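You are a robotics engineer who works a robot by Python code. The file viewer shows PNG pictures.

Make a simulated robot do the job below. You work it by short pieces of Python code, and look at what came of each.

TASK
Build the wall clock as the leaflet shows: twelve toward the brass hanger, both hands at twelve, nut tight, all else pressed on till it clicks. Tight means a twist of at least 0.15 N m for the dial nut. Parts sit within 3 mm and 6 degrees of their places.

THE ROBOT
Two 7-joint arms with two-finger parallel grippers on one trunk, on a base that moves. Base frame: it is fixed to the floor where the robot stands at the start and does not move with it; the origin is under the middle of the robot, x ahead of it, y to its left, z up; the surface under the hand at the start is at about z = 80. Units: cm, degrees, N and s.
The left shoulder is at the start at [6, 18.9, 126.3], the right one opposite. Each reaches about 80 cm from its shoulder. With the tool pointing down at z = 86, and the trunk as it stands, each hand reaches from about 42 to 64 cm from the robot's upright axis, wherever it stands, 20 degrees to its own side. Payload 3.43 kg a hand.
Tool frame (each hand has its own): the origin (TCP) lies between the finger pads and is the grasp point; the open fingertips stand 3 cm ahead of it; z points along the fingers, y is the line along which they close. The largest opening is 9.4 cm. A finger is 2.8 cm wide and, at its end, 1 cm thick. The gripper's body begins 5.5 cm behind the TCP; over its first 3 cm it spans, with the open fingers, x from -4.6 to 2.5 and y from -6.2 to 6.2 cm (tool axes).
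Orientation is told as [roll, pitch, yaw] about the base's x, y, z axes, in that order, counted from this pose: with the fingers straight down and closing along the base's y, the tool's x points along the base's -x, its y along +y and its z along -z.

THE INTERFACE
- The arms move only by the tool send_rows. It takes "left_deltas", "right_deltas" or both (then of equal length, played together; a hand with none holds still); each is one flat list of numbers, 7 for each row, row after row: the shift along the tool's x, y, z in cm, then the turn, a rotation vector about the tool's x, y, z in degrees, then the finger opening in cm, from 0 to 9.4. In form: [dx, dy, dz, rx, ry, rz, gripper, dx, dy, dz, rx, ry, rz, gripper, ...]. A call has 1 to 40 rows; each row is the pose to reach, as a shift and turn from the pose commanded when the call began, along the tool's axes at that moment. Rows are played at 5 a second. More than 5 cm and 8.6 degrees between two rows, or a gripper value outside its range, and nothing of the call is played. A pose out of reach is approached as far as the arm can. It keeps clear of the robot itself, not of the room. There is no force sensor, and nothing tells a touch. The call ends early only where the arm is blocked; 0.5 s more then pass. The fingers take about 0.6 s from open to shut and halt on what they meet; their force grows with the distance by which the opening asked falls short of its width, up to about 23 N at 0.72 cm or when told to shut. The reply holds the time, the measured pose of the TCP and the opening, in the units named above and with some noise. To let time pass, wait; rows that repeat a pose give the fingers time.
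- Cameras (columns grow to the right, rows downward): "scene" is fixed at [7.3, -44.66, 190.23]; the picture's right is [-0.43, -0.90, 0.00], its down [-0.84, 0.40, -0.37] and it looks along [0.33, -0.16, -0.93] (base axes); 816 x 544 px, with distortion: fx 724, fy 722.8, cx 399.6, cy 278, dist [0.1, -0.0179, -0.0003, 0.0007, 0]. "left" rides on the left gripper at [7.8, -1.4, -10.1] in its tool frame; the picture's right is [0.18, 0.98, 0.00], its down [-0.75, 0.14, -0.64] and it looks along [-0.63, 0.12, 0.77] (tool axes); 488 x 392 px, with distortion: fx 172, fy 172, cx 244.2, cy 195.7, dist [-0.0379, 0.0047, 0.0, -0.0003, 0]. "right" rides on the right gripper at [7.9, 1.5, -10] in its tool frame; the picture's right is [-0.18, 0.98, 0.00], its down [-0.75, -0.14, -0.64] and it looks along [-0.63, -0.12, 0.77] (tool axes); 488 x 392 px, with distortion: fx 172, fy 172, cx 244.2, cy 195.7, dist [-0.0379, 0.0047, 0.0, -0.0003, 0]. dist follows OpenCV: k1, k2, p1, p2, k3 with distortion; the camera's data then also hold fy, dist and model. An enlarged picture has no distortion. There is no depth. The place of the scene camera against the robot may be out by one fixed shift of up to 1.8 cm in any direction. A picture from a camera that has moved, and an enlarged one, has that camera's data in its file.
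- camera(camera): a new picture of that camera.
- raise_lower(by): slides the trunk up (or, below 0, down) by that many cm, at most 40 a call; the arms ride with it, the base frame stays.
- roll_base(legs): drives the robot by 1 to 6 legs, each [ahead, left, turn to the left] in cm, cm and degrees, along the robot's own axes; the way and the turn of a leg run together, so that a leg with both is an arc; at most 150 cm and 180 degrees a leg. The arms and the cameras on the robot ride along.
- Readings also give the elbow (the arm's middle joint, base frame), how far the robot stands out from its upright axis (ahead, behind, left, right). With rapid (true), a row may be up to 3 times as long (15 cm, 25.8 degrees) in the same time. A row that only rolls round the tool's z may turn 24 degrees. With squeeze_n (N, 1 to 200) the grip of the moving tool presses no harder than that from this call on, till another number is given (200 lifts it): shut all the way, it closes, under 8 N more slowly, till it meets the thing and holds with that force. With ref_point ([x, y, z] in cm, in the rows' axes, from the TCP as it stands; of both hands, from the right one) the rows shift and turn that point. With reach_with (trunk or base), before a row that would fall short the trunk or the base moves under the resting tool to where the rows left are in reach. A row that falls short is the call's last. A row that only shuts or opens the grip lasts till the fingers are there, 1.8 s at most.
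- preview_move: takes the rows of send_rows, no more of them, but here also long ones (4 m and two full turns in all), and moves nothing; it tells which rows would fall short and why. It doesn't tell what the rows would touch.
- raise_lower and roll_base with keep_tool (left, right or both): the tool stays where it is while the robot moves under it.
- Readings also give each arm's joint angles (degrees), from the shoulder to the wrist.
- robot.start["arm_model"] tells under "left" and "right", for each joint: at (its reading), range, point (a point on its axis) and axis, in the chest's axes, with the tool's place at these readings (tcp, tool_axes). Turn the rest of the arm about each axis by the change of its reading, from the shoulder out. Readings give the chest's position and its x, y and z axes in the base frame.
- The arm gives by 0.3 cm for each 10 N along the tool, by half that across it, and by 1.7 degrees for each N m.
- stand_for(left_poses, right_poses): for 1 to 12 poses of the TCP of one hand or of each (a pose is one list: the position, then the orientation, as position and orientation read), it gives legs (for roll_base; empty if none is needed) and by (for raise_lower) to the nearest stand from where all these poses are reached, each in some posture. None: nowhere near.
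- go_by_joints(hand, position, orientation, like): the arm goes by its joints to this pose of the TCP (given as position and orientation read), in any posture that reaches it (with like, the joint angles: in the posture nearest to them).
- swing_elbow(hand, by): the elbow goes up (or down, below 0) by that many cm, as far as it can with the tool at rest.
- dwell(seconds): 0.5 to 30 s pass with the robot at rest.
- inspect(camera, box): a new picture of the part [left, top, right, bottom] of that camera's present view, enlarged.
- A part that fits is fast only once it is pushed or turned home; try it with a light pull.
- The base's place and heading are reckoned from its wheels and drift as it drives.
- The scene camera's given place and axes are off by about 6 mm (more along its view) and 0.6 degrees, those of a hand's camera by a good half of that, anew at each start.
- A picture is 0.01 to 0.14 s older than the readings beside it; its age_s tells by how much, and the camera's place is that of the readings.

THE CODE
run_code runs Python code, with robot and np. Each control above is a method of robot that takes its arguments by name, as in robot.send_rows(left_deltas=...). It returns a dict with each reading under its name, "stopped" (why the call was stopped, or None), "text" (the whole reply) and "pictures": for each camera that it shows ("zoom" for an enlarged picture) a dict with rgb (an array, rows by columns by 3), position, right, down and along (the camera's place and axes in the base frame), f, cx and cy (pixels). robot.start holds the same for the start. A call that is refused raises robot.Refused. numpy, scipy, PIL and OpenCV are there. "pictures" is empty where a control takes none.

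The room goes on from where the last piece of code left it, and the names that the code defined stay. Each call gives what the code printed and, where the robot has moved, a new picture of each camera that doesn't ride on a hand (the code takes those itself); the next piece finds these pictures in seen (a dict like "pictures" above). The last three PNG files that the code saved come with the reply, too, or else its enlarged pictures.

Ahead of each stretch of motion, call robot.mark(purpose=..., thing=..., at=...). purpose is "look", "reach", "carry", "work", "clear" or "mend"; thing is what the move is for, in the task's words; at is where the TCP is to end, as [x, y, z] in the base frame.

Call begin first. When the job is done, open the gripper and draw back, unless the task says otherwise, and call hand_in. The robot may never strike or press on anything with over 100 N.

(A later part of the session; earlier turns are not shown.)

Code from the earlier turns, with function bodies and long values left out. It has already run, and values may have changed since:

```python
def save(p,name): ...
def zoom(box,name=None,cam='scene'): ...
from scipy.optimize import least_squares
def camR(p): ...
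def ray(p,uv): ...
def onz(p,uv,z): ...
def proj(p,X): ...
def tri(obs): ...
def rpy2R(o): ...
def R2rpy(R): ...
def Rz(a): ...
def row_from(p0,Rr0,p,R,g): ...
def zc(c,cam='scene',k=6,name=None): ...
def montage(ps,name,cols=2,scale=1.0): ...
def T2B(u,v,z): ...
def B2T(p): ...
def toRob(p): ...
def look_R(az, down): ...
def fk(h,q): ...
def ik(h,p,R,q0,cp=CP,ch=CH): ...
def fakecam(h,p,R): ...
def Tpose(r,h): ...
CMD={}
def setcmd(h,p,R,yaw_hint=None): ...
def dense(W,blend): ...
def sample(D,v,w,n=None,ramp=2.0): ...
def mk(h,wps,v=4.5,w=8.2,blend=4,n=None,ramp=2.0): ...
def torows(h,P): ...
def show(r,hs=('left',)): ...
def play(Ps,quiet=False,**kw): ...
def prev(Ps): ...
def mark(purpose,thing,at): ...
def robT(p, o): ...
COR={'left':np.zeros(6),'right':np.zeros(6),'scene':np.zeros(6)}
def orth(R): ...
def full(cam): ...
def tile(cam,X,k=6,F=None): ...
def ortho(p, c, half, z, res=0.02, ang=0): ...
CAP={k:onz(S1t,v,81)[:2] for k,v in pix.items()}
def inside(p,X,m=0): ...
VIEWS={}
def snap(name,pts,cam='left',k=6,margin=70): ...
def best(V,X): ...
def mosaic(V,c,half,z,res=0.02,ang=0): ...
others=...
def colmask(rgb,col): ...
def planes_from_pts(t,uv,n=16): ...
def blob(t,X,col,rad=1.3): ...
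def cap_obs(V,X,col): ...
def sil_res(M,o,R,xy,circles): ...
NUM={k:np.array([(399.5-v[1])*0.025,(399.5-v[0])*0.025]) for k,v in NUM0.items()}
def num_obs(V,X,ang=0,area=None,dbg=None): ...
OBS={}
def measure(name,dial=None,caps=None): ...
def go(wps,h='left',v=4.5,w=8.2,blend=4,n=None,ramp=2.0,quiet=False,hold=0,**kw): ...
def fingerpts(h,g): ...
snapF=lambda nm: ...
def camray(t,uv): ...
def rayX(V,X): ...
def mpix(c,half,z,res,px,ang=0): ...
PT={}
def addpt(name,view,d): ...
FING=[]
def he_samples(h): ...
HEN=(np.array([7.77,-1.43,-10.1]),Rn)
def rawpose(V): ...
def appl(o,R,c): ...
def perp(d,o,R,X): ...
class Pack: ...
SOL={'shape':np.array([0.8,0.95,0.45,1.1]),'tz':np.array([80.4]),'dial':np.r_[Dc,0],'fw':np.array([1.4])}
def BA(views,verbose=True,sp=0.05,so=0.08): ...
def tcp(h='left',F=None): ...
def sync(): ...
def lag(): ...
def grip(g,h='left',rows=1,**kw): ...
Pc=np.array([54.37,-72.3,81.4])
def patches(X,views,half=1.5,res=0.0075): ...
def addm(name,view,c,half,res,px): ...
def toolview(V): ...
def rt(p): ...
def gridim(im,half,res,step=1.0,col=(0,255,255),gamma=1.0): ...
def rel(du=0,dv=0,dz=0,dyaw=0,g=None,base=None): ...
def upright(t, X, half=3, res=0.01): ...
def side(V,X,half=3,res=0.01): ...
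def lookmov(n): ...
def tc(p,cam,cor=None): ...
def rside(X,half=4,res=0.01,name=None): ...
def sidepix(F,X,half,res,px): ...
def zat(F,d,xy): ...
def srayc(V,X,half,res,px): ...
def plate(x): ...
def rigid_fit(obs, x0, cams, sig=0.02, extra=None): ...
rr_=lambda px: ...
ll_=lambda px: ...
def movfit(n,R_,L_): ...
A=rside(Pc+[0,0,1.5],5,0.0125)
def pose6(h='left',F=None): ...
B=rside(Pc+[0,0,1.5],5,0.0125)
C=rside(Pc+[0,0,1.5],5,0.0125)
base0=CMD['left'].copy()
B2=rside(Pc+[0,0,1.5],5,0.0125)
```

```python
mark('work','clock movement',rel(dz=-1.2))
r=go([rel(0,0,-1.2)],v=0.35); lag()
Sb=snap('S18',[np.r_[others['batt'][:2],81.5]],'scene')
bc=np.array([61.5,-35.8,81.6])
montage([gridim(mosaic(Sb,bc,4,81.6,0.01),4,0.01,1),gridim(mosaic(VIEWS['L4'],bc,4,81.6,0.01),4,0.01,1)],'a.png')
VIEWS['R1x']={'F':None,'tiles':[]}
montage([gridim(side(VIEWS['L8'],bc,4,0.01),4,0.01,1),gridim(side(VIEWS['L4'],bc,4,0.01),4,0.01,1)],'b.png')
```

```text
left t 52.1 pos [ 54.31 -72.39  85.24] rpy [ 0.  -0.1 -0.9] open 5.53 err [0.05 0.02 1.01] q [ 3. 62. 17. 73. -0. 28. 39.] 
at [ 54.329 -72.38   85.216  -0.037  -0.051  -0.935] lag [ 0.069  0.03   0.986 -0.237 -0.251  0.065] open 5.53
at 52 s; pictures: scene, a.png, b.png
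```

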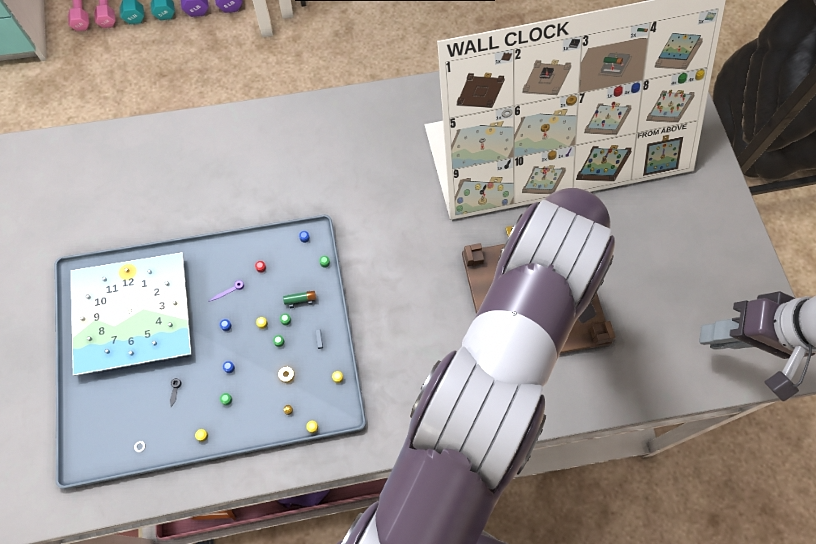

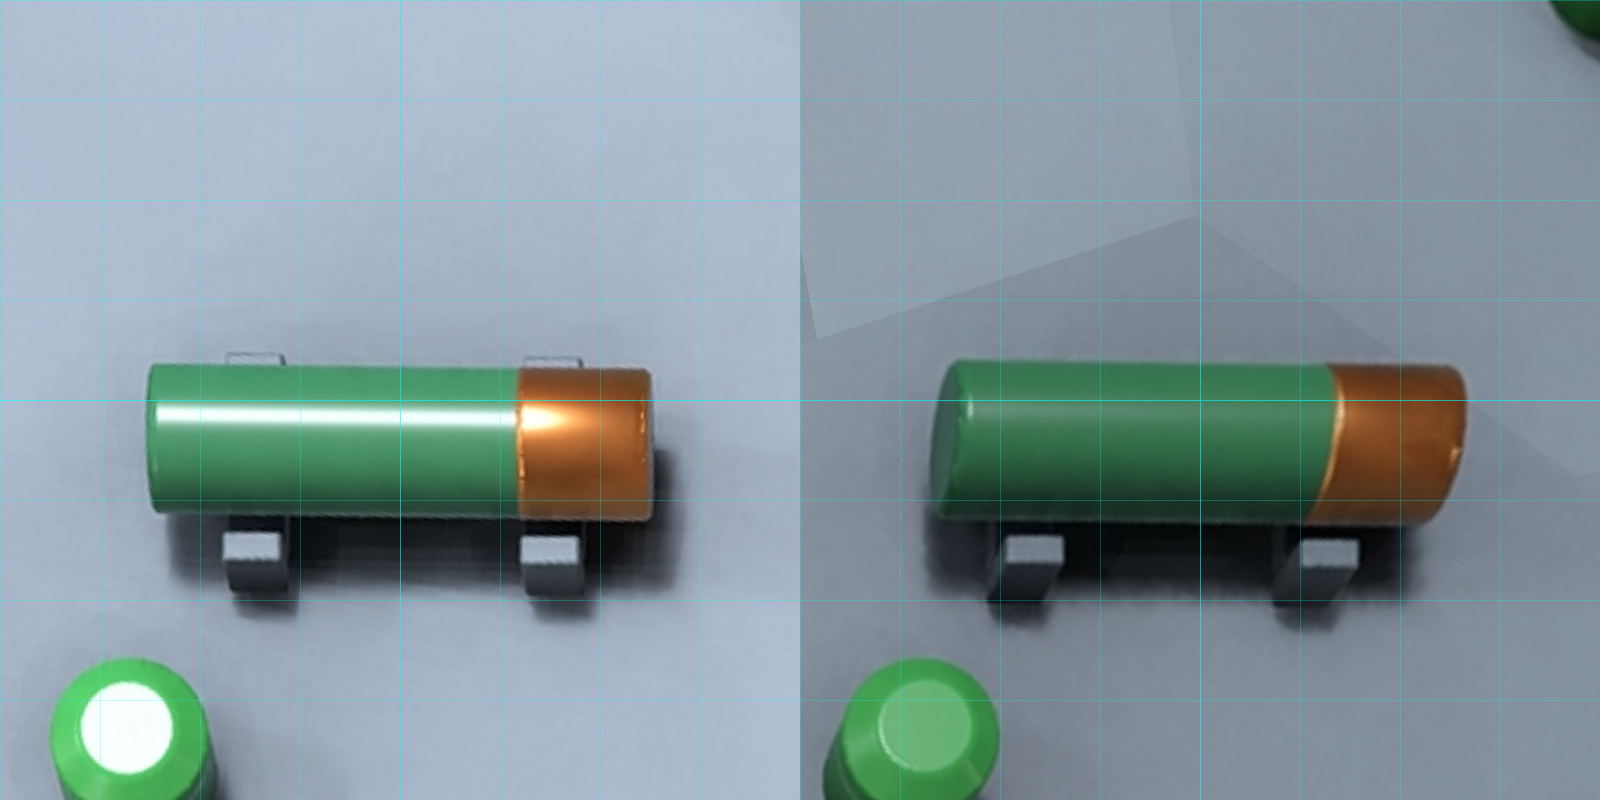

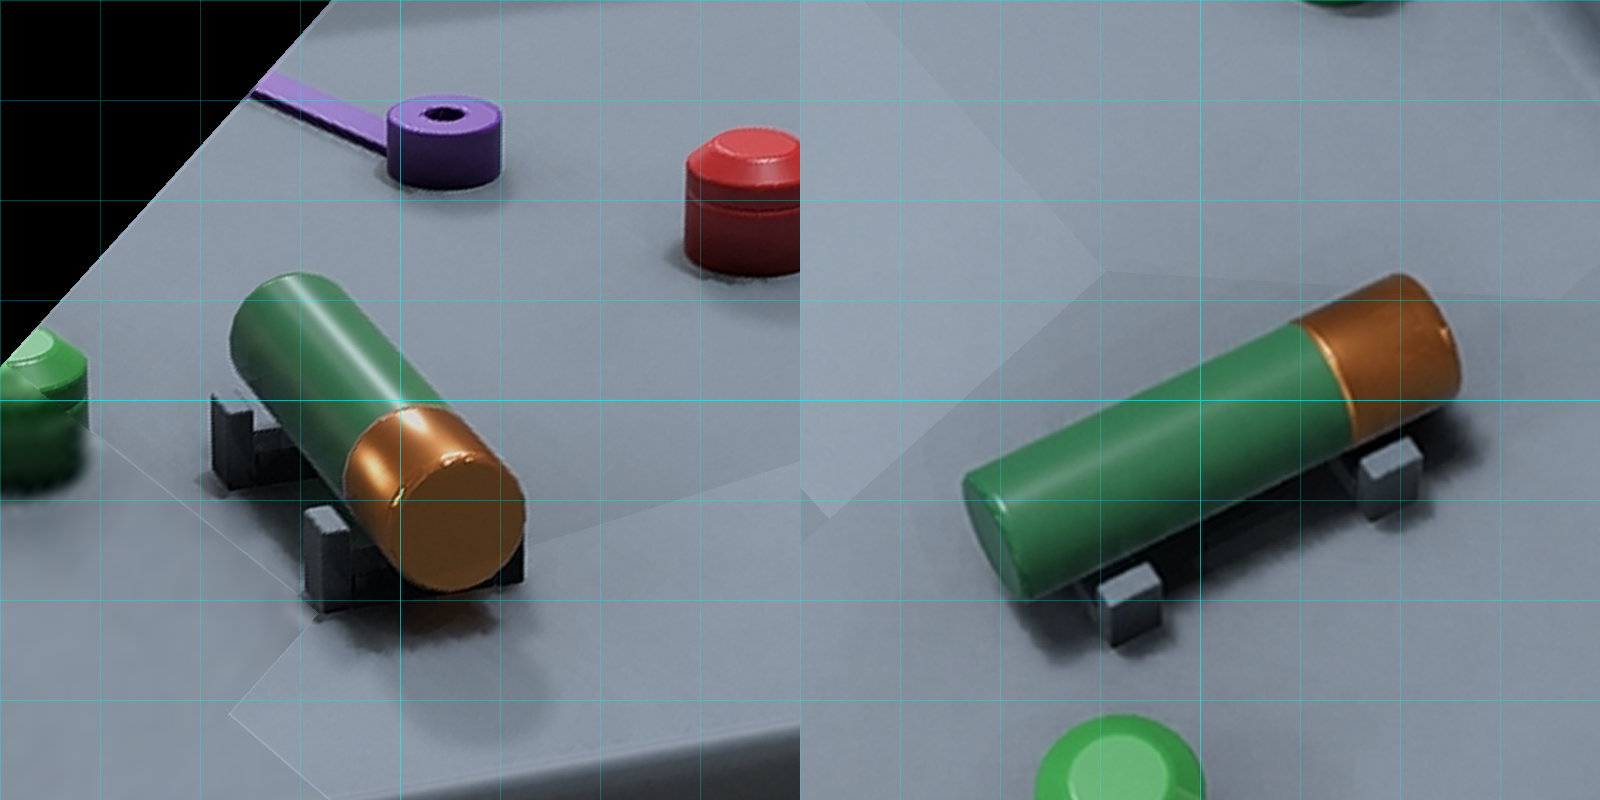

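```python
import inspect as _ins
SOL['fw']=np.array([1.36,3.4,0.1])
def BA(views,verbose=True,sp=0.07,so=0.05):
    P=Pack(); P.add('left',COR['left']); P.add('scene',COR['scene'])
    for k in ('shape','tz','dial','fw'): P.add(k,SOL[k])
    for v in views:
        if VIEWS[v]['cam']!='scene': P.add('n'+v,SOL.get('n'+v,np.zeros(6)))
    for k in CAP: P.add(k,CAP[k])
    for k in NUM: P.add(k,NUM[k])
    pts=[k for k in PT if sum(v in views for v,_ in PT[k])>=2]
    for k in pts:
        if k not in SOL:
            A=np.zeros((3,3));b=np.zeros(3)
            for v,d in PT[k]:
                F=rt(VIEWS[v]['F']); w=camR(F)@d; M=np.eye(3)-np.outer(w,w); A+=M; b+=M@F['position']
            SOL[k]=np.linalg.solve(A,b)
        P.add(k,SOL[k])
    raw={v:rawpose(VIEWS[v]) for v in views}
    for v in views:
        V=VIEWS[v]
        if V['cam']=='left':   # mean of the two noisy poses given
            p2,R2=Tpose(V['read'],'left'); raw[v]=(0.5*raw[v][0]+0.5*(p2+R2@HEN[0]),orth(raw[v][1]+R2@HEN[1]))
    N0=np.array([NUM[k] for k in NUM]); Rsc=rawpose(VIEWS['S0'])[1]
    def f(x,parts=None):
        g=lambda k:x[P.k[k]]; out=[]
        def put(n,a):
            out.append(np.ravel(a))
            if parts is not None: parts.setdefault(n,[]).append(np.ravel(a))
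        put('prior',g('left')/np.array([.25,.25,.25,.25,.25,.25]))
        put('prior',Rsc@g('scene')[:3]/np.array([5,5,1.2])); put('prior',Rsc@g('scene')[3:]/np.array([.45,.45,2]))
        pose={}
        for v in views:
            cam=VIEWS[v]['cam']
            if cam=='scene': pose[v]=appl(*raw[v],g('scene'))
            elif cam=='left':
                pose[v]=appl(*appl(*raw[v],g('n'+v)),g('left')); put('noise'+v,g('n'+v)/np.array([sp]*3+[so]*3))
            else: pose[v]=appl(*raw[v],g('n'+v)); put('prior',g('n'+v)/0.6)
        r,h1,r2,h2=g('shape'); tz=g('tz')[0]; D=g('dial'); Rd=Rz(D[3])
        put('prior',[(r2-0.45)/0.03,(h2-h1-0.25)/0.1,(g('fw')[1]-3.4)/0.05])
        for v in views:
            o,R=pose[v]; ob=OBS.get(v,{}); s=0.02 if VIEWS[v]['cam']=='scene' else 0.015
            for k,M in ob.get('cap',{}).items(): put(v+'cap',sil_res(M,o,R,g(k),[(r,tz),(r,tz+h1),(r2,tz+h2)])/(2.5*s))
            for k,d in ob.get('num',{}).items(): put(v+'num',perp(d,o,R,D[:3]+Rd@np.r_[g(k),0])/(0.7*s))
        N=np.array([g(k) for k in NUM]); put('gauge',(N-N0).mean(0)/0.001); put('gauge',[np.mean(N0[:,0]*N[:,1]-N0[:,1]*N[:,0])/0.005])
        put('gauge',[(g(k)[2]-81.4)/0.02 for k in ('fiTL','fiTR','fiBL','fiBR','foBL','foBR')])
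        for k in pts:
            for v,d in PT[k]:
                if v in views: put('pt',perp(d,*pose[v],g(k))/0.025)
        o,R=appl(*HEN,g('left')); fw=g('fw')
        for d,sx,sy,op in FING: put('fing',perp(d,o,R,np.array([sx*fw[0],sy*(op/2+fw[2]),fw[1]]))/0.04)
        return np.concatenate(out)
    s=least_squares(f,np.array(P.x),loss='soft_l1',f_scale=1.5,max_nfev=40)
    parts={}; f(s.x,parts); C=np.linalg.inv(s.jac.T@s.jac); sd=np.sqrt(np.diag(C))
    for k,sl in P.k.items():
        if k in ('left','scene'): COR[k]=s.x[sl].copy()
        elif k in CAP: CAP[k]=s.x[sl].copy()
        elif k in NUM: NUM[k]=s.x[sl].copy()
        else: SOL[k]=s.x[sl].copy()
        if verbose and k not in NUM and (k not in CAP or verbose>1): print(k,s.x[sl],'+-',sd[sl].round(2))
    print({k:round(float(np.sqrt(np.mean(np.concatenate(v)**2))),2) for k,v in parts.items()})
    return parts
# more views of the frame's near corners, and the fingertips at a 5.5 cm opening
for v,c,half,res,a,b in [('L9',Pc,4,0.01,(99,695),(683,702)),('L12',Pc,4,0.01,(103,688),(682,696)),('L13',Pc+[1,0,0],5,0.008,(263,1128),(986,1137)),('L17',Pc+[1,0,0],5,0.008,(256,1094),(981,1104))]:
    addm('fiBL',v,c,half,res,a); addm('fiBR',v,c,half,res,b)
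OBS['L8']['cap'].pop('g1',None)
COR_old={k:v.copy() for k,v in COR.items()}
parts=BA(['S0','L4','L5','L6','L8','R8','L9','L12','L13','L17'],2)
print(np.concatenate(parts['fing']).round(1))
```

```text
left [ 0.171 -0.146 -0.183  0.067  0.044 -0.138] +- [0.03 0.03 0.09 0.06 0.06 0.07]
scene [ 1.659 -0.003  1.79   0.221  0.612  1.2  ] +- [0.24 0.24 0.18 0.12 0.11 0.07]
shape [0.791 1.063 0.452 1.325] +- [0.   0.02 0.03 0.03]
tz [80.253] +- [0.07]
dial [ 63.485 -10.223  82.546  -1.261] +- [0.06 0.06 0.08 0.07]
fw [1.37  3.384 0.125] +- [0.02 0.05 0.03]
nL4 [ 0.016 -0.013  0.012 -0.004 -0.02   0.045] +- [0.04 0.04 0.04 0.04 0.04 0.04]
nL5 [ 0.037  0.007 -0.04   0.017 -0.005  0.012] +- [0.05 0.05 0.05 0.05 0.04 0.04]
nL6 [-0.062  0.005  0.061  0.001 -0.001 -0.005] +- [0.05 0.05 0.05 0.05 0.05 0.04]
nL8 [ 0.095  0.014 -0.093 -0.014  0.039 -0.046] +- [0.04 0.04 0.05 0.05 0.05 0.05]
nR8 [ 0.534  0.199  0.664  0.244 -0.683  0.293] +- [0.15 0.14 0.18 0.24 0.27 0.21]
nL9 [-0.08  -0.003  0.044 -0.002 -0.01  -0.001] +- [0.04 0.04 0.06 0.05 0.05 0.05]
nL12 [ 0.002 -0.013 -0.031  0.003  0.001  0.   ] +- [0.04 0.04 0.06 0.05 0.05 0.05]
nL13 [-0.023  0.075  0.029 -0.009 -0.004  0.   ] +- [0.04 0.04 0.06 0.05 0.05 0.05]
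nL17 [ 0.016 -0.024 -0.013  0.004  0.002  0.001] +- [0.04 0.04 0.06 0.05 0.05 0.05]
red [ 67.721 -30.362] +- [0.05 0.05]
b1 [ 71.604 -38.059] +- [0.05 0.04]
b2 [ 58.991 -23.794] +- [0.05 0.05]
b3 [ 52.221 -23.514] +- [0.05 0.06]
g1 [ 66.577 -40.579] +- [0.05 0.04]
g2 [ 58.067 -32.995] +- [0.04 0.05]
g3 [ 54.782 -31.482] +- [0.05 0.05]
g4 [ 47.397 -22.59 ] +- [0.05 0.06]
y1 [ 58.225 -29.325] +- [0.05 0.05]
y2 [ 47.324 -39.435] +- [0.05 0.05]
y3 [ 42.798 -18.602] +- [0.06 0.07]
y4 [ 40.705 -34.537] +- [0.05 0.06]
washer [43.176 -9.687 80.278] +- [0.06 0.07 0.08]
plus [45.927 -8.959 81.966] +- [0.06 0.17 0.31]
minus [50.351 -9.393 81.902] +- [0.08 0.18 0.32]
tip [48.073 -9.858 85.598] +- [0.06 0.14 0.18]
fiTL [ 57.039 -69.511  81.392] +- [0.06 0.05 0.02]
fiTR [ 56.955 -75.28   81.385] +- [0.06 0.05 0.02]
fiBR [ 51.174 -75.176  81.404] +- [0.06 0.04 0.02]
fiBL [ 51.266 -69.385  81.409] +- [0.05 0.04 0.02]
foBL [ 50.91  -69.023  81.407] +- [0.05 0.04 0.02]
foBR [ 50.803 -75.528  81.4  ] +- [0.06 0.05 0.02]
hang [ 65.398 -72.511  80.834] +- [0.07 0.05 0.07]
pBL [ 46.046 -63.138  83.213] +- [0.06 0.05 0.07]
pBR [ 47.052 -81.09   83.718] +- [0.07 0.06 0.06]
{'prior': 0.64, 'noiseL4': 0.43, 'noiseL5': 0.36, 'noiseL6': 0.51, 'noiseL8': 0.93, 'noiseL9': 0.54, 'noiseL12': 0.19, 'noiseL13': 0.49, 'noiseL17': 0.19, 'S0cap': 0.38, 'S0num': 0.19, 'L4cap': 0.49, 'L4num': 0.19, 'L5cap': 0.33, 'L5num': 0.27, 'L6num': 0.17, 'L8cap': 0.81, 'gauge': 0.36, 'pt': 0.72, 'fing': 0.61}
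[ 0.8  0.2  0.1 -0.2  0.1 -0.4 -0.3 -0.3  0.1  0.9 -1.4  1.   0.6 -0.7  0.1 -0.7]
at 52 s; pictures: none, as the robot has not moved
```

```python
PT['pBR']=[o for o in PT['pBR'] if o[0]!='R8']
parts=BA(['S0','L4','L5','L6','L8','R8','L9','L12','L13','L17'],0)
COR['right']=SOL['nR8'].copy()
PL_C=np.mean([SOL[k] for k in ('fiTL','fiTR','fiBL','fiBR')],0); PL_A=-0.9; TZ=SOL['tz'][0]; FZ=3.39
print(PL_C,TZ,COR,SOL['pBR'],SOL['dial'])
Fo=tc(Sb['F']['raw'],'scene',COR_old['scene']); d=camR(Fo).T@(mpix(bc,4,81.6,0.01,(401,442))-Fo['position'])
Fn=rt(Sb['F']); w=camR(Fn)@d; BAT=Fn['position']+w*(TZ+1.22-Fn['position'][2])/w[2]; print(BAT)
mark('clear','clock movement',rel(dz=7))
go([rel(0,0,1.1),rel(0,0,1.15,g=6.5)],v=0.8,blend=0.01,hold=1,quiet=True)
mark('reach','battery',[BAT[0],BAT[1],87.5])
r=go([rel(0,0,5.5),[BAT[0],BAT[1]-3,90.5,0,0,-0.7,6.3],[BAT[0],BAT[1],87.5,0,0,-0.7,6.3]],blend=[2.5,3]); sync()
V=snap('L19',[BAT+[0,b,0] for b in (-2.5,0,2.5)]+[np.r_[v,81] for v in CAP.values()]); snapF('L19')
Sm=snap('S19',[PL_C+[a,b,1] for a in (-3,3) for b in (-3,3)],'scene')
montage([gridim(mosaic(V,BAT,4,BAT[2],0.01),4,0.01,1),gridim(mosaic(Sm,PL_C,4,82.4,0.01,PL_A),4,0.01,1,gamma=0.7)],'a.png')
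montage([gridim(rside(PL_C+[0,0,1.5],5,0.008,'R19'),5,0.008,1,gamma=0.6)],'b.png',cols=1)
```

```text
{'prior': 0.68, 'noiseL4': 0.45, 'noiseL5': 0.38, 'noiseL6': 0.49, 'noiseL8': 0.87, 'noiseL9': 0.53, 'noiseL12': 0.21, 'noiseL13': 0.5, 'noiseL17': 0.19, 'S0cap': 0.38, 'S0num': 0.19, 'L4cap': 0.49, 'L4num': 0.19, 'L5cap': 0.34, 'L5num': 0.28, 'L6num': 0.17, 'L8cap': 0.82, 'gauge': 0.39, 'pt': 0.49, 'fing': 0.61}
[ 54.11  -72.34   81.397] 80.22258513251097 {'left': array([ 0.168, -0.156, -0.152,  0.06 ,  0.052, -0.136]), 'right': array([ 0.62 ,  0.441,  0.614,  0.466, -0.826, -0.013]), 'scene': array([1.651, 0.029, 1.821, 0.235, 0.619, 1.2  ])} [ 47.093 -81.256  83.199] [ 63.49  -10.233  82.517  -1.26 ]
[ 60.95  -35.749  81.443]
left t 56.4 pos [ 60.84 -35.53  87.17] rpy [-0.4 -0.3 -0.4] open 6.32 err [-0.11  0.22 -0.33] q [ 53.  51.  22.  83.   1.  23. -12.] 
sync [ 60.826 -35.54   87.156  -0.39   -0.222  -0.449] was off [-0.124  0.21  -0.344 -0.39  -0.222  0.251]
at 56 s; pictures: scene, a.png, b.png
```

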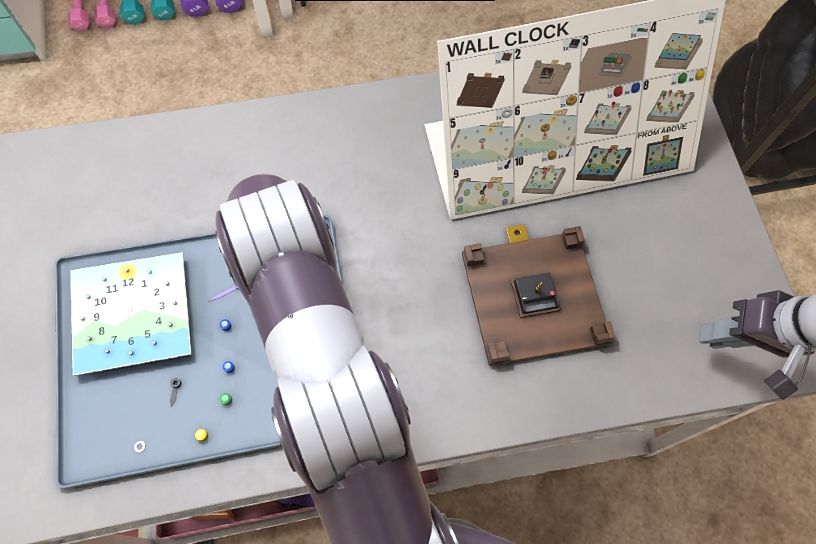

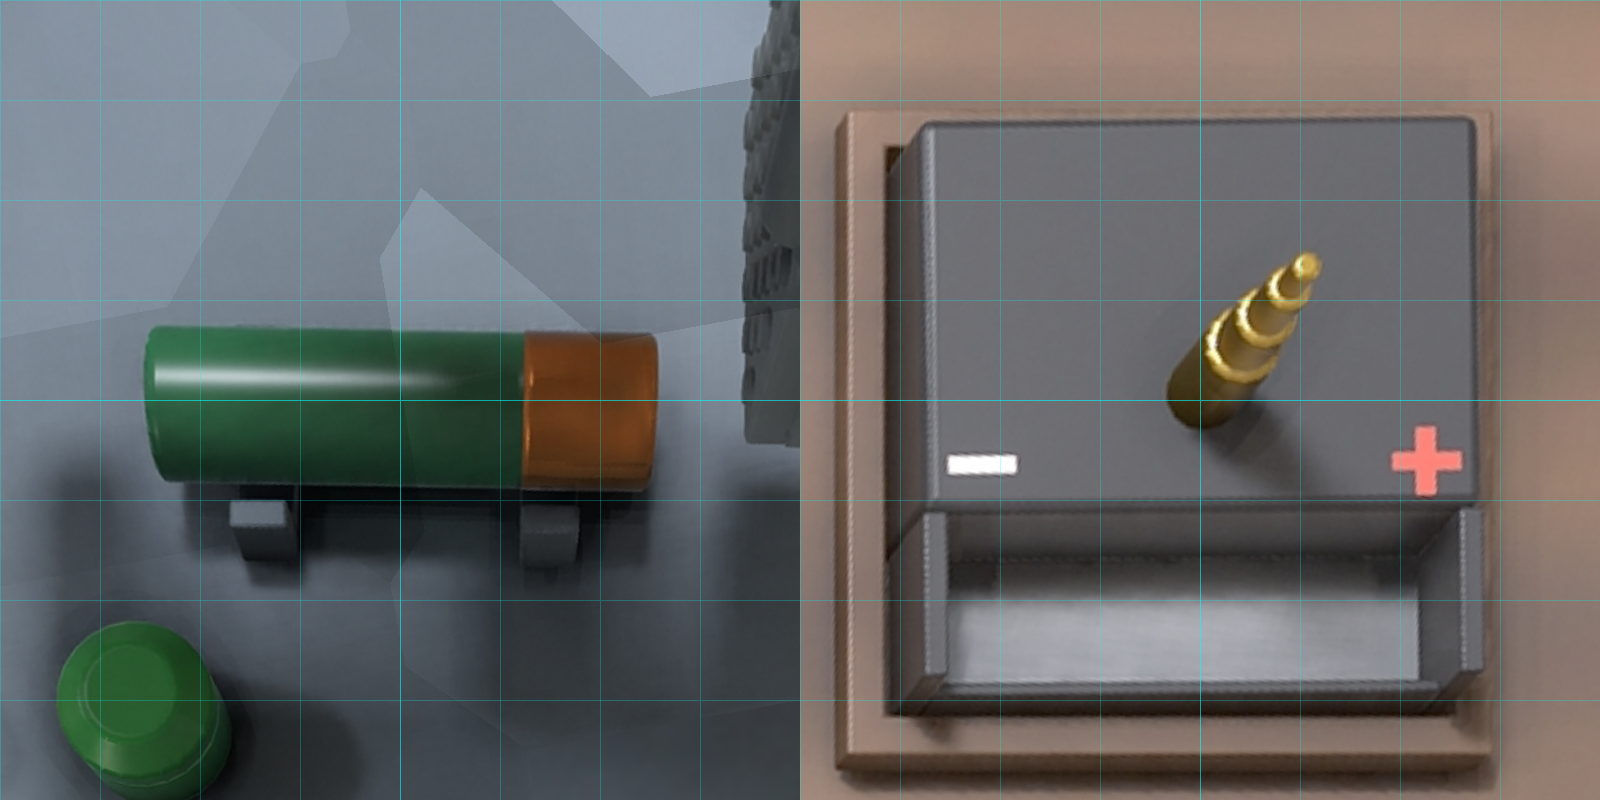

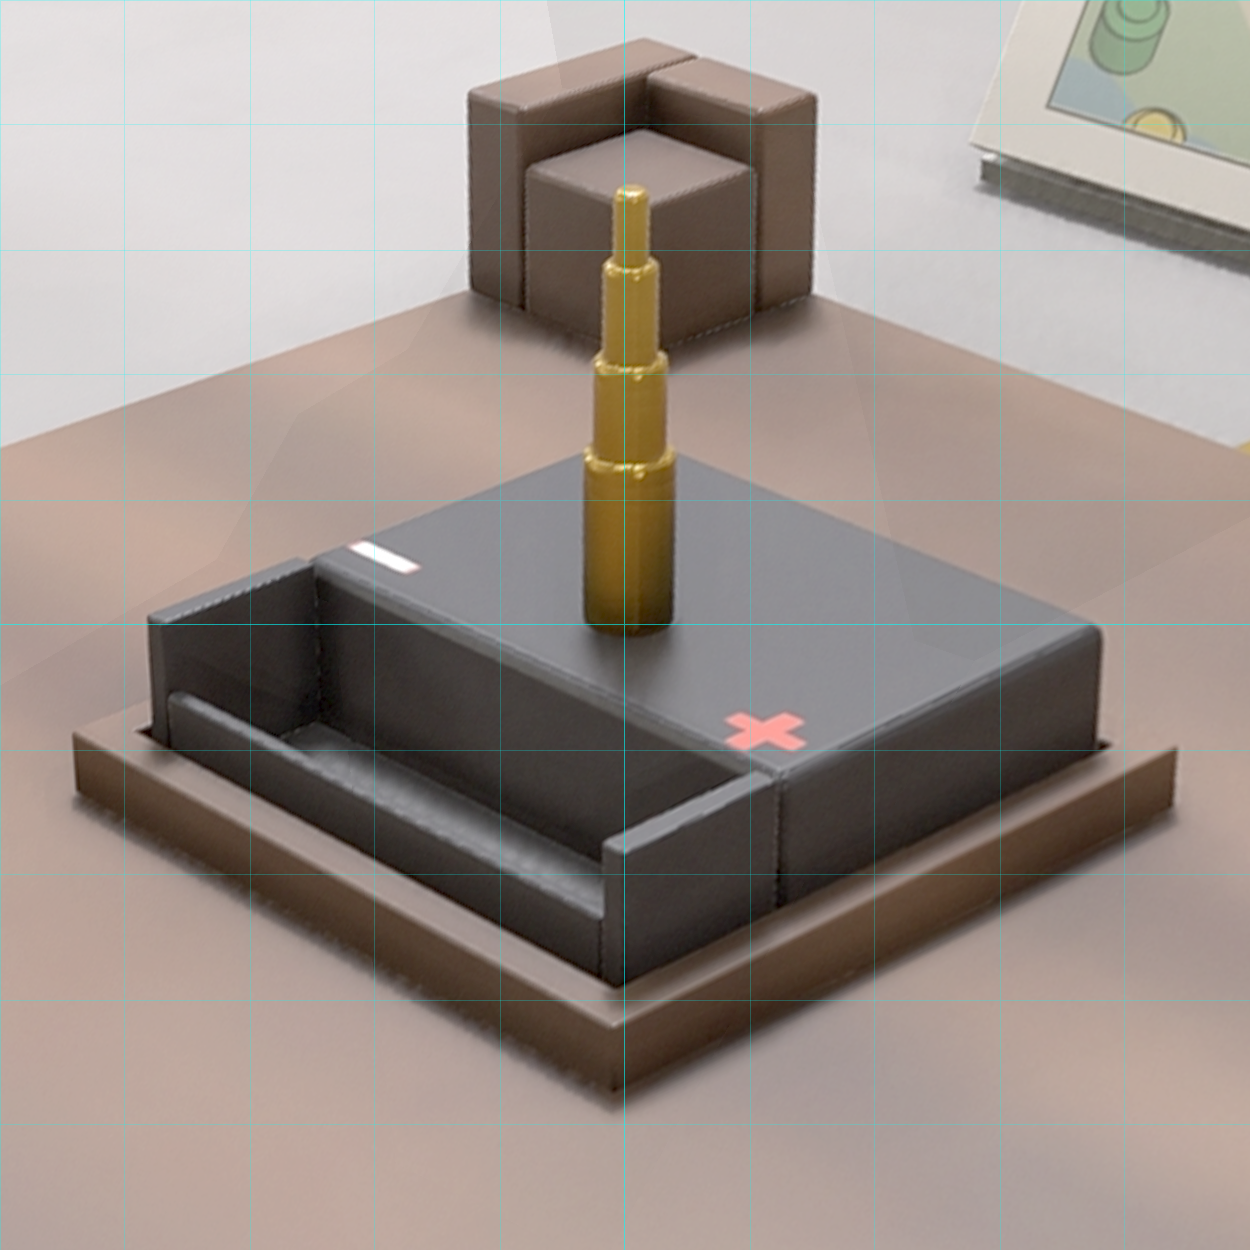

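```python
Fo=tc(VIEWS['L8']['F']['raw'],'left',COR_old['left']); d=camR(Fo).T@sidepix(Fo,bc,4,0.01,(457,522))
Fn=rt(VIEWS['L8']['F']); print(zat(Fn,camR(Fn)@d,[60.86,-38.27]), SOL['nL8'])
measure('L19',None,caps=['g2','g3','y1','b2','b3','y2','g1']) 
F=rt(V['F']); r_,h1,r2,h2=SOL['shape']; CAPSH=[(r_,0),(r_,h1),(r2,h2)]
for k,M in OBS['L19']['cap'].items():
    s=least_squares(lambda x:sil_res(M,F['position'],camR(F),x,[(a,TZ+b) for a,b in CAPSH]),CAP[k]); print(k,s.x-CAP[k],np.abs(s.fun).max().round(3))
t=[60.88,-35.76,81.47+0.22+FZ,0,0,-0.85,6.2]
mark('reach','battery',t)
r=go([t],v=1.5); lag()
r=grip(0); lag()
p,R=tcp(); V=snap('L20',[p+R@[0,b,3.5] for b in (-2.5,0,2.5)],margin=40); TV=toolview(V)
montage([gridim(mosaic(TV,[0,0],4,-FZ-0.22,0.01),4,0.01,1,gamma=0.7)],'a.png',cols=1)
```

```text
[ 61.028 -38.336  81.373] [ 0.096  0.001 -0.07  -0.02   0.046 -0.042]
L19 ['g2', 'g3', 'y1', 'b2', 'b3'] []
g2 [-0.072 -0.067] 0.03
g3 [-0.056 -0.068] 0.022
y1 [-0.073 -0.081] 0.033
b2 [-0.072 -0.118] 0.027
b3 [-0.04  -0.109] 0.021
left t 57.7 pos [ 60.99 -35.77  85.03] rpy [ 0.1 -0.1 -0.9] open 6.2 err [ 0.11 -0.01 -0.05] q [ 52.  55.  23.  80.  -0.  22. -11.] 
at [ 60.975 -35.777  85.036   0.117  -0.041  -1.001] lag [ 0.095 -0.017 -0.044  0.117 -0.041 -0.151] open 6.2
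left t 58.7 pos [ 60.96 -35.79  85.02] rpy [ 0.1  0.2 -0.9] open 4.92 err [ 0.08 -0.03 -0.06] q [ 52.  55.  23.  80.  -0.  22. -11.] 
at [ 60.974 -35.784  85.047   0.062   0.195  -0.97 ] lag [ 0.094 -0.024 -0.033  0.062  0.195 -0.12 ] open 4.92
at 59 s; pictures: scene, a.png
```

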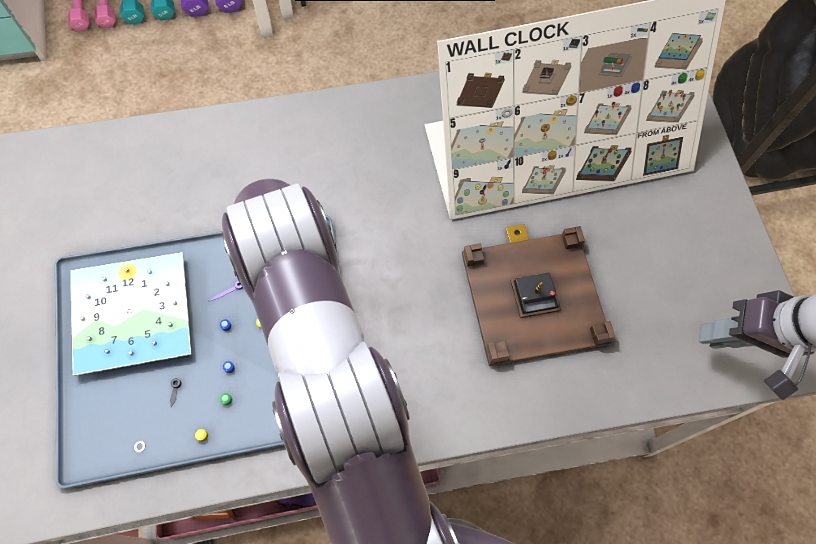

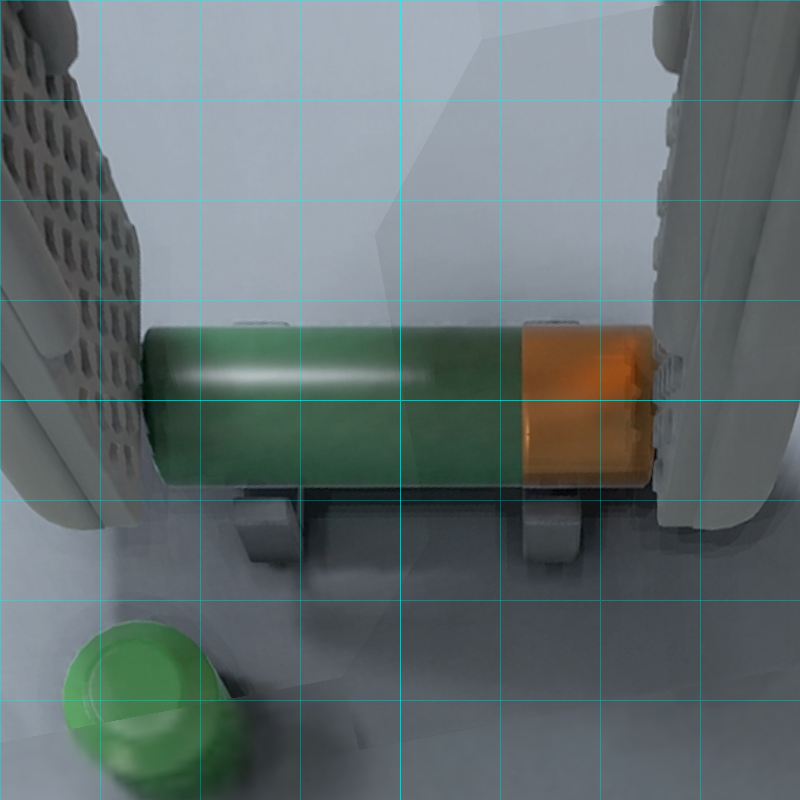

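```python
t=[52.28,-72.35,87.2,0,0,-0.45]
mark('carry','battery',[52.3,-72.35,85.85])
r=go([rel(0,0,6.3),[52.2,-72.3,91.5,0,0,-0.45,0],t],blend=[3,3]); sync()
p,R=tcp(); V=snap('L21',[p+R@[0,b,3.5] for b in (-2.5,0,2.5)]+[PL_C+[a,b,0] for a in (-3,) for b in (-3,0,3)]+[PL_C+[1,b,1] for b in (-2.5,2.5)]+[PL_C+[0,0,4.5]],margin=40)
C21=PL_C+[-1,0,1]
montage([gridim(mosaic(V,C21,4,82.4,0.008,PL_A),4,0.008,1,gamma=0.6)],'a.png',cols=1)
montage([gridim(rside(PL_C+[0,0,1.5],5,0.008,'R21'),5,0.008,1,gamma=0.6)],'b.png',cols=1)
```

```text
left t 61.8 pos [ 52.39 -72.58  87.24] rpy [ 0.1 -0.1 -0.5] open 4.92 err [ 0.11 -0.23  0.04] q [ 1. 54. 22. 78. -0. 27. 41.] 
sync [ 52.377 -72.554  87.242   0.145  -0.024  -0.48 ] was off [ 0.097 -0.204  0.042  0.145 -0.024 -0.03 ]
at 62 s; pictures: scene, a.png, b.png
```

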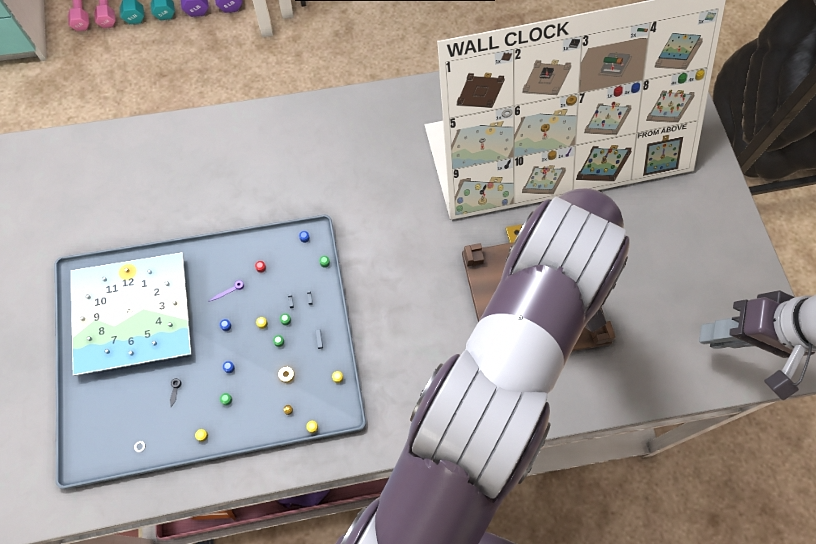

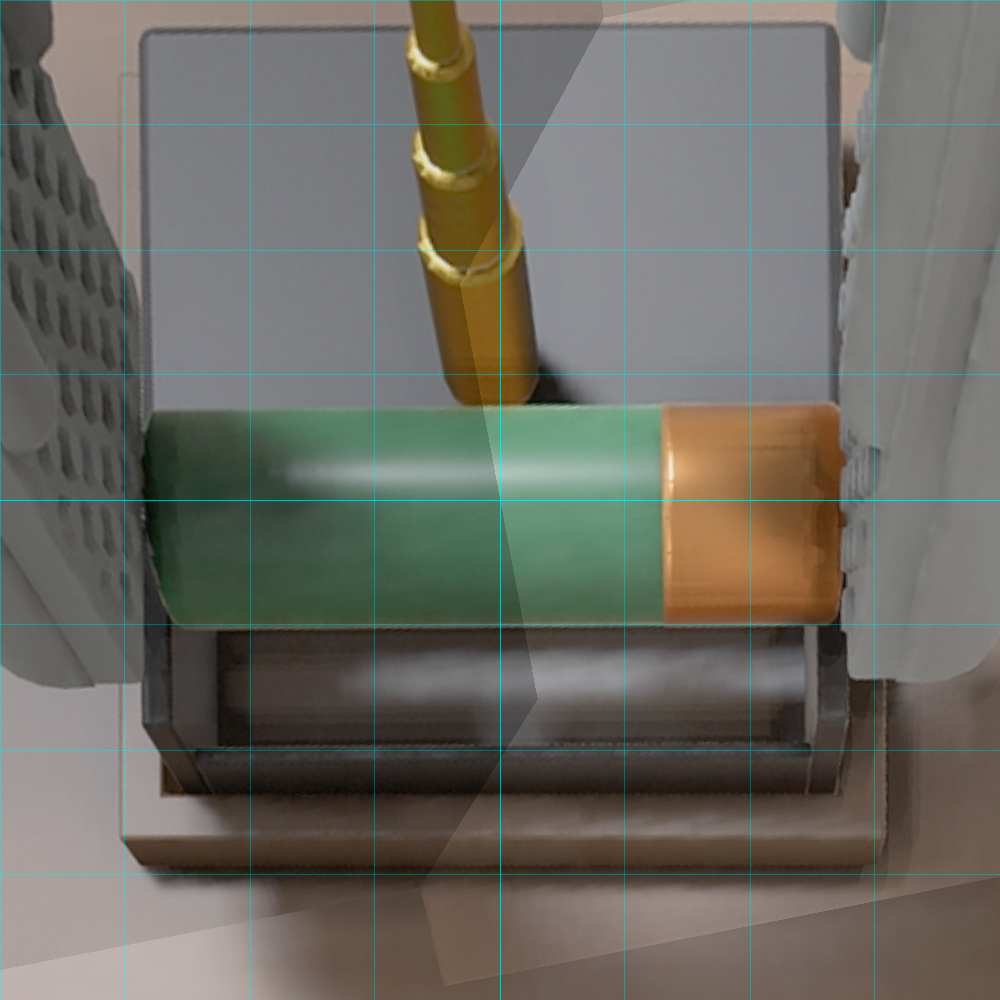

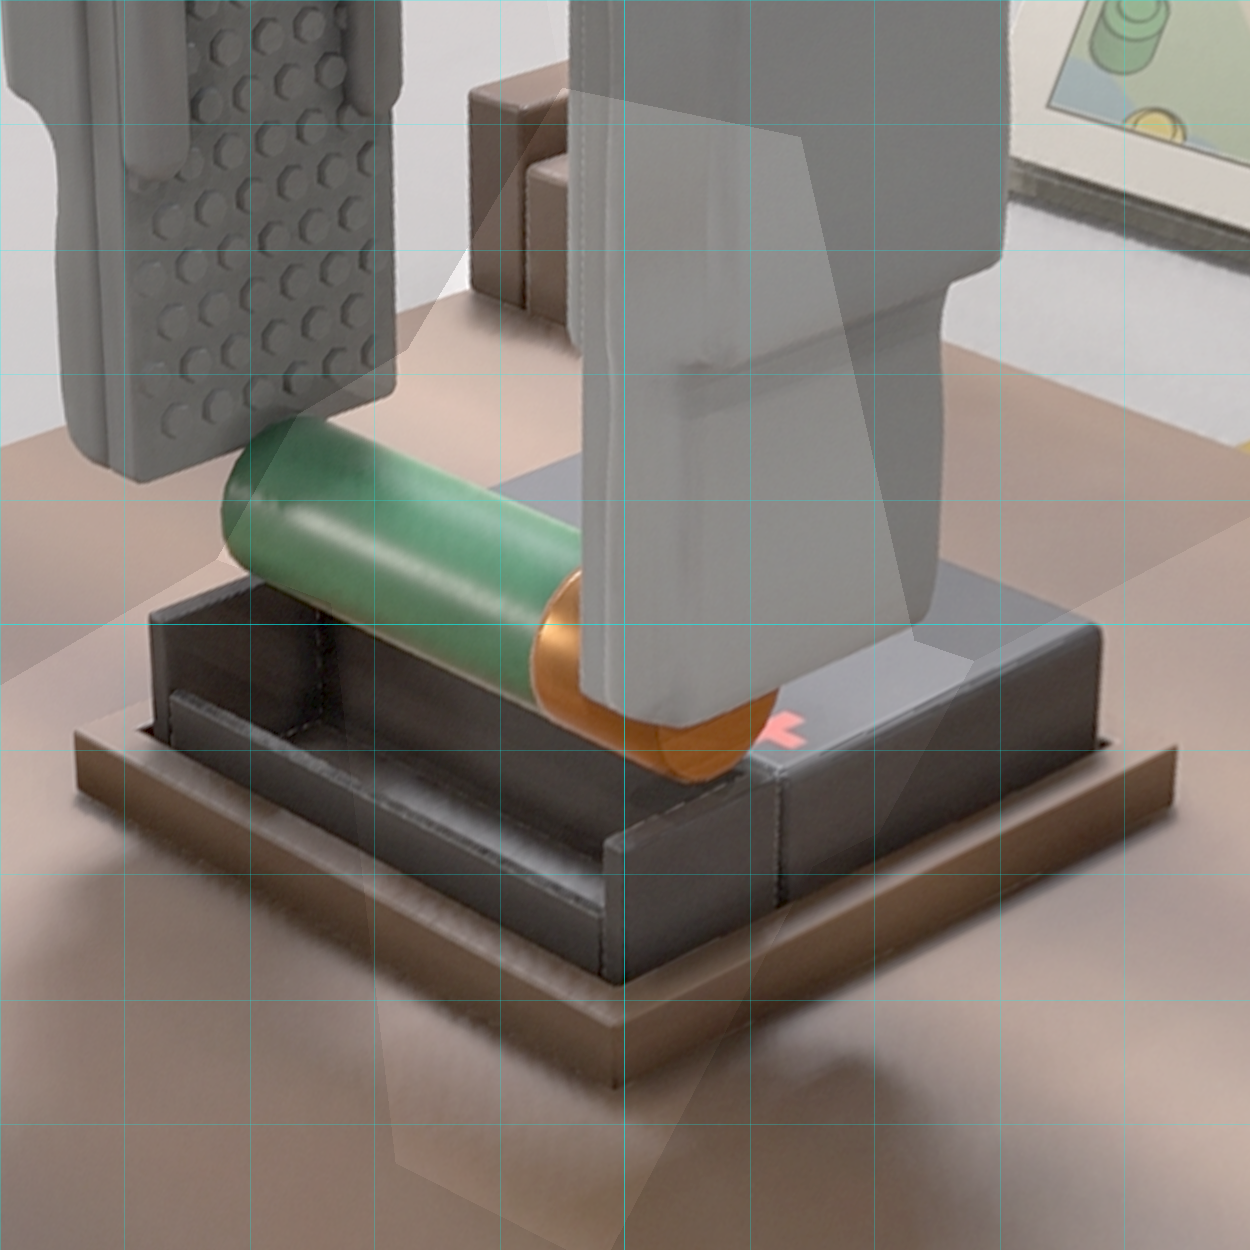

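```python
def pnp(V,obs,sp=0.08,so=0.08,sig=0.015,verbose=True):
    F=rt(V['F']); o0,Ra=F['position'],camR(F)
    def f(x):
        o,R=appl(o0,Ra,x); return np.concatenate([perp(d,o,R,np.array(X,float))/sig for d,X in obs]+[x/np.repeat([sp,so],3)])
    s=least_squares(f,np.zeros(6),loss='soft_l1',f_scale=2); o,R=appl(o0,Ra,s.x)
    if verbose: print(' pnp shift',o-o0,'turn',s.x[3:],'rms',round(float(np.sqrt(np.mean(s.fun[:-6]**2))*sig),3),'n',len(obs))
    return o,R
MV_C=np.array([54.15,-72.37,82.4]); MV_A=-0.45
def mv(x): return MV_C+Rz(MV_A)@np.array(x,float)
Xs=PL_C+[0,0,1.5]
rr_=lambda px:srayc(VIEWS['R21'],Xs,5,0.008,px); ll_=lambda px:rayX(VIEWS['L21'],mpix(C21,4,82.4,0.008,px,PL_A))
oR,RR=pnp(VIEWS['R21'],[(rr_((766,729)),mv([-.72,-2.215,0])),(rr_((385,555)),mv([-.72,2.215,0])),(rr_((629.5,612)),mv([0,0,0])),(rr_((632,190)),mv([0,0,3.6])),(rr_((149,615)),mv([-2.77,2.78,0])),(rr_((620,849)),mv([-2.77,-2.78,0])),(rr_((1106,626)),mv([2.77,-2.77,0]))],0.3,0.3)
oL,RL=pnp(VIEWS['L21'],[(ll_((143,726)),mv([-2.77,2.78,0])),(ll_((849,720)),mv([-2.77,-2.78,0])),(ll_((140,29)),mv([2.77,2.77,0])),(ll_((838,22)),mv([2.77,-2.77,0])),(ll_((490,362)),mv([0,0,0]))])
def plane(o,R,a,b): n=np.cross(R@a,R@b); n/=np.linalg.norm(n); return n
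def mid(o,R,a1,b1,a2,b2):
    n1=plane(o,R,a1,b1); n2=plane(o,R,a2,b2); n=(n1+n2*np.sign(n1@n2)); return n/np.linalg.norm(n)
nR=mid(oR,RR,rr_((335,420)),rr_((578,531)),rr_((255,573)),rr_((545,712)))
nL=mid(oL,RL,ll_((180,410)),ll_((820,404)),ll_((200,630)),ll_((820,624)))
for vv in (-2.5,0,2.5):
    X=np.linalg.solve(np.array([nR,nL,[0,1,0]]),[nR@oR,nL@oL,MV_C[1]+vv]); print(Rz(-MV_A)@(X-MV_C))
zb=np.linalg.solve(np.array([nR,nL,[0,1,0]]),[nR@oR,nL@oL,MV_C[1]])[2]
for px in ((158,520),(839,514)):
    w=RL@ll_(px); print(Rz(-MV_A)@(oL+w*(zb-oL[2])/w[2]-MV_C))
```

```text
pnp shift [-0.219 -0.625 -0.582] turn [ 0.006  0.741 -0.303] rms 0.032 n 7
 pnp shift [ 0.108 -0.05  -0.135] turn [-0.017 -0.037  0.019] rms 0.026 n 5
[-1.612 -2.513  0.78 ]
[-1.631 -0.013  0.808]
[-1.65   2.487  0.836]
[-1.611  2.435  0.808]
[-1.609 -2.671  0.808]
at 62 s; pictures: none, as the robot has not moved
```

```python
mark('carry','battery',rel(-0.23,0.12,-1.25))
r=go([rel(-0.23,0.12,0.0,-0.2)],v=0.15); lag()
p,R=tcp(); V=snap('L22',[p+R@[0,b,3.5] for b in (-2.5,0,2.5)]+[PL_C+[a,b,0] for a in (-3,) for b in (-3,0,3)]+[PL_C+[1,b,1] for b in (-2.5,2.5)]+[PL_C+[0,0,4.5]],margin=40)
montage([gridim(mosaic(V,C21,4,82.4,0.008,PL_A),4,0.008,1,gamma=0.6)],'a.png',cols=1)
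montage([gridim(rside(PL_C+[0,0,1.5],5,0.008,'R22'),5,0.008,1,gamma=0.6)],'b.png',cols=1)
```

```text
left t 62.8 pos [ 52.19 -72.44  87.15] rpy [ 0.2 -0.1 -0.5] open 4.92 err [ 0.04 -0.01 -0.09] q [ 1. 54. 22. 78. -0. 27. 41.] 
at [ 52.198 -72.408  87.146   0.185  -0.004  -0.482] lag [ 0.051  0.026 -0.095  0.04   0.02   0.198] open 4.92
at 63 s; pictures: scene, a.png, b.png
```

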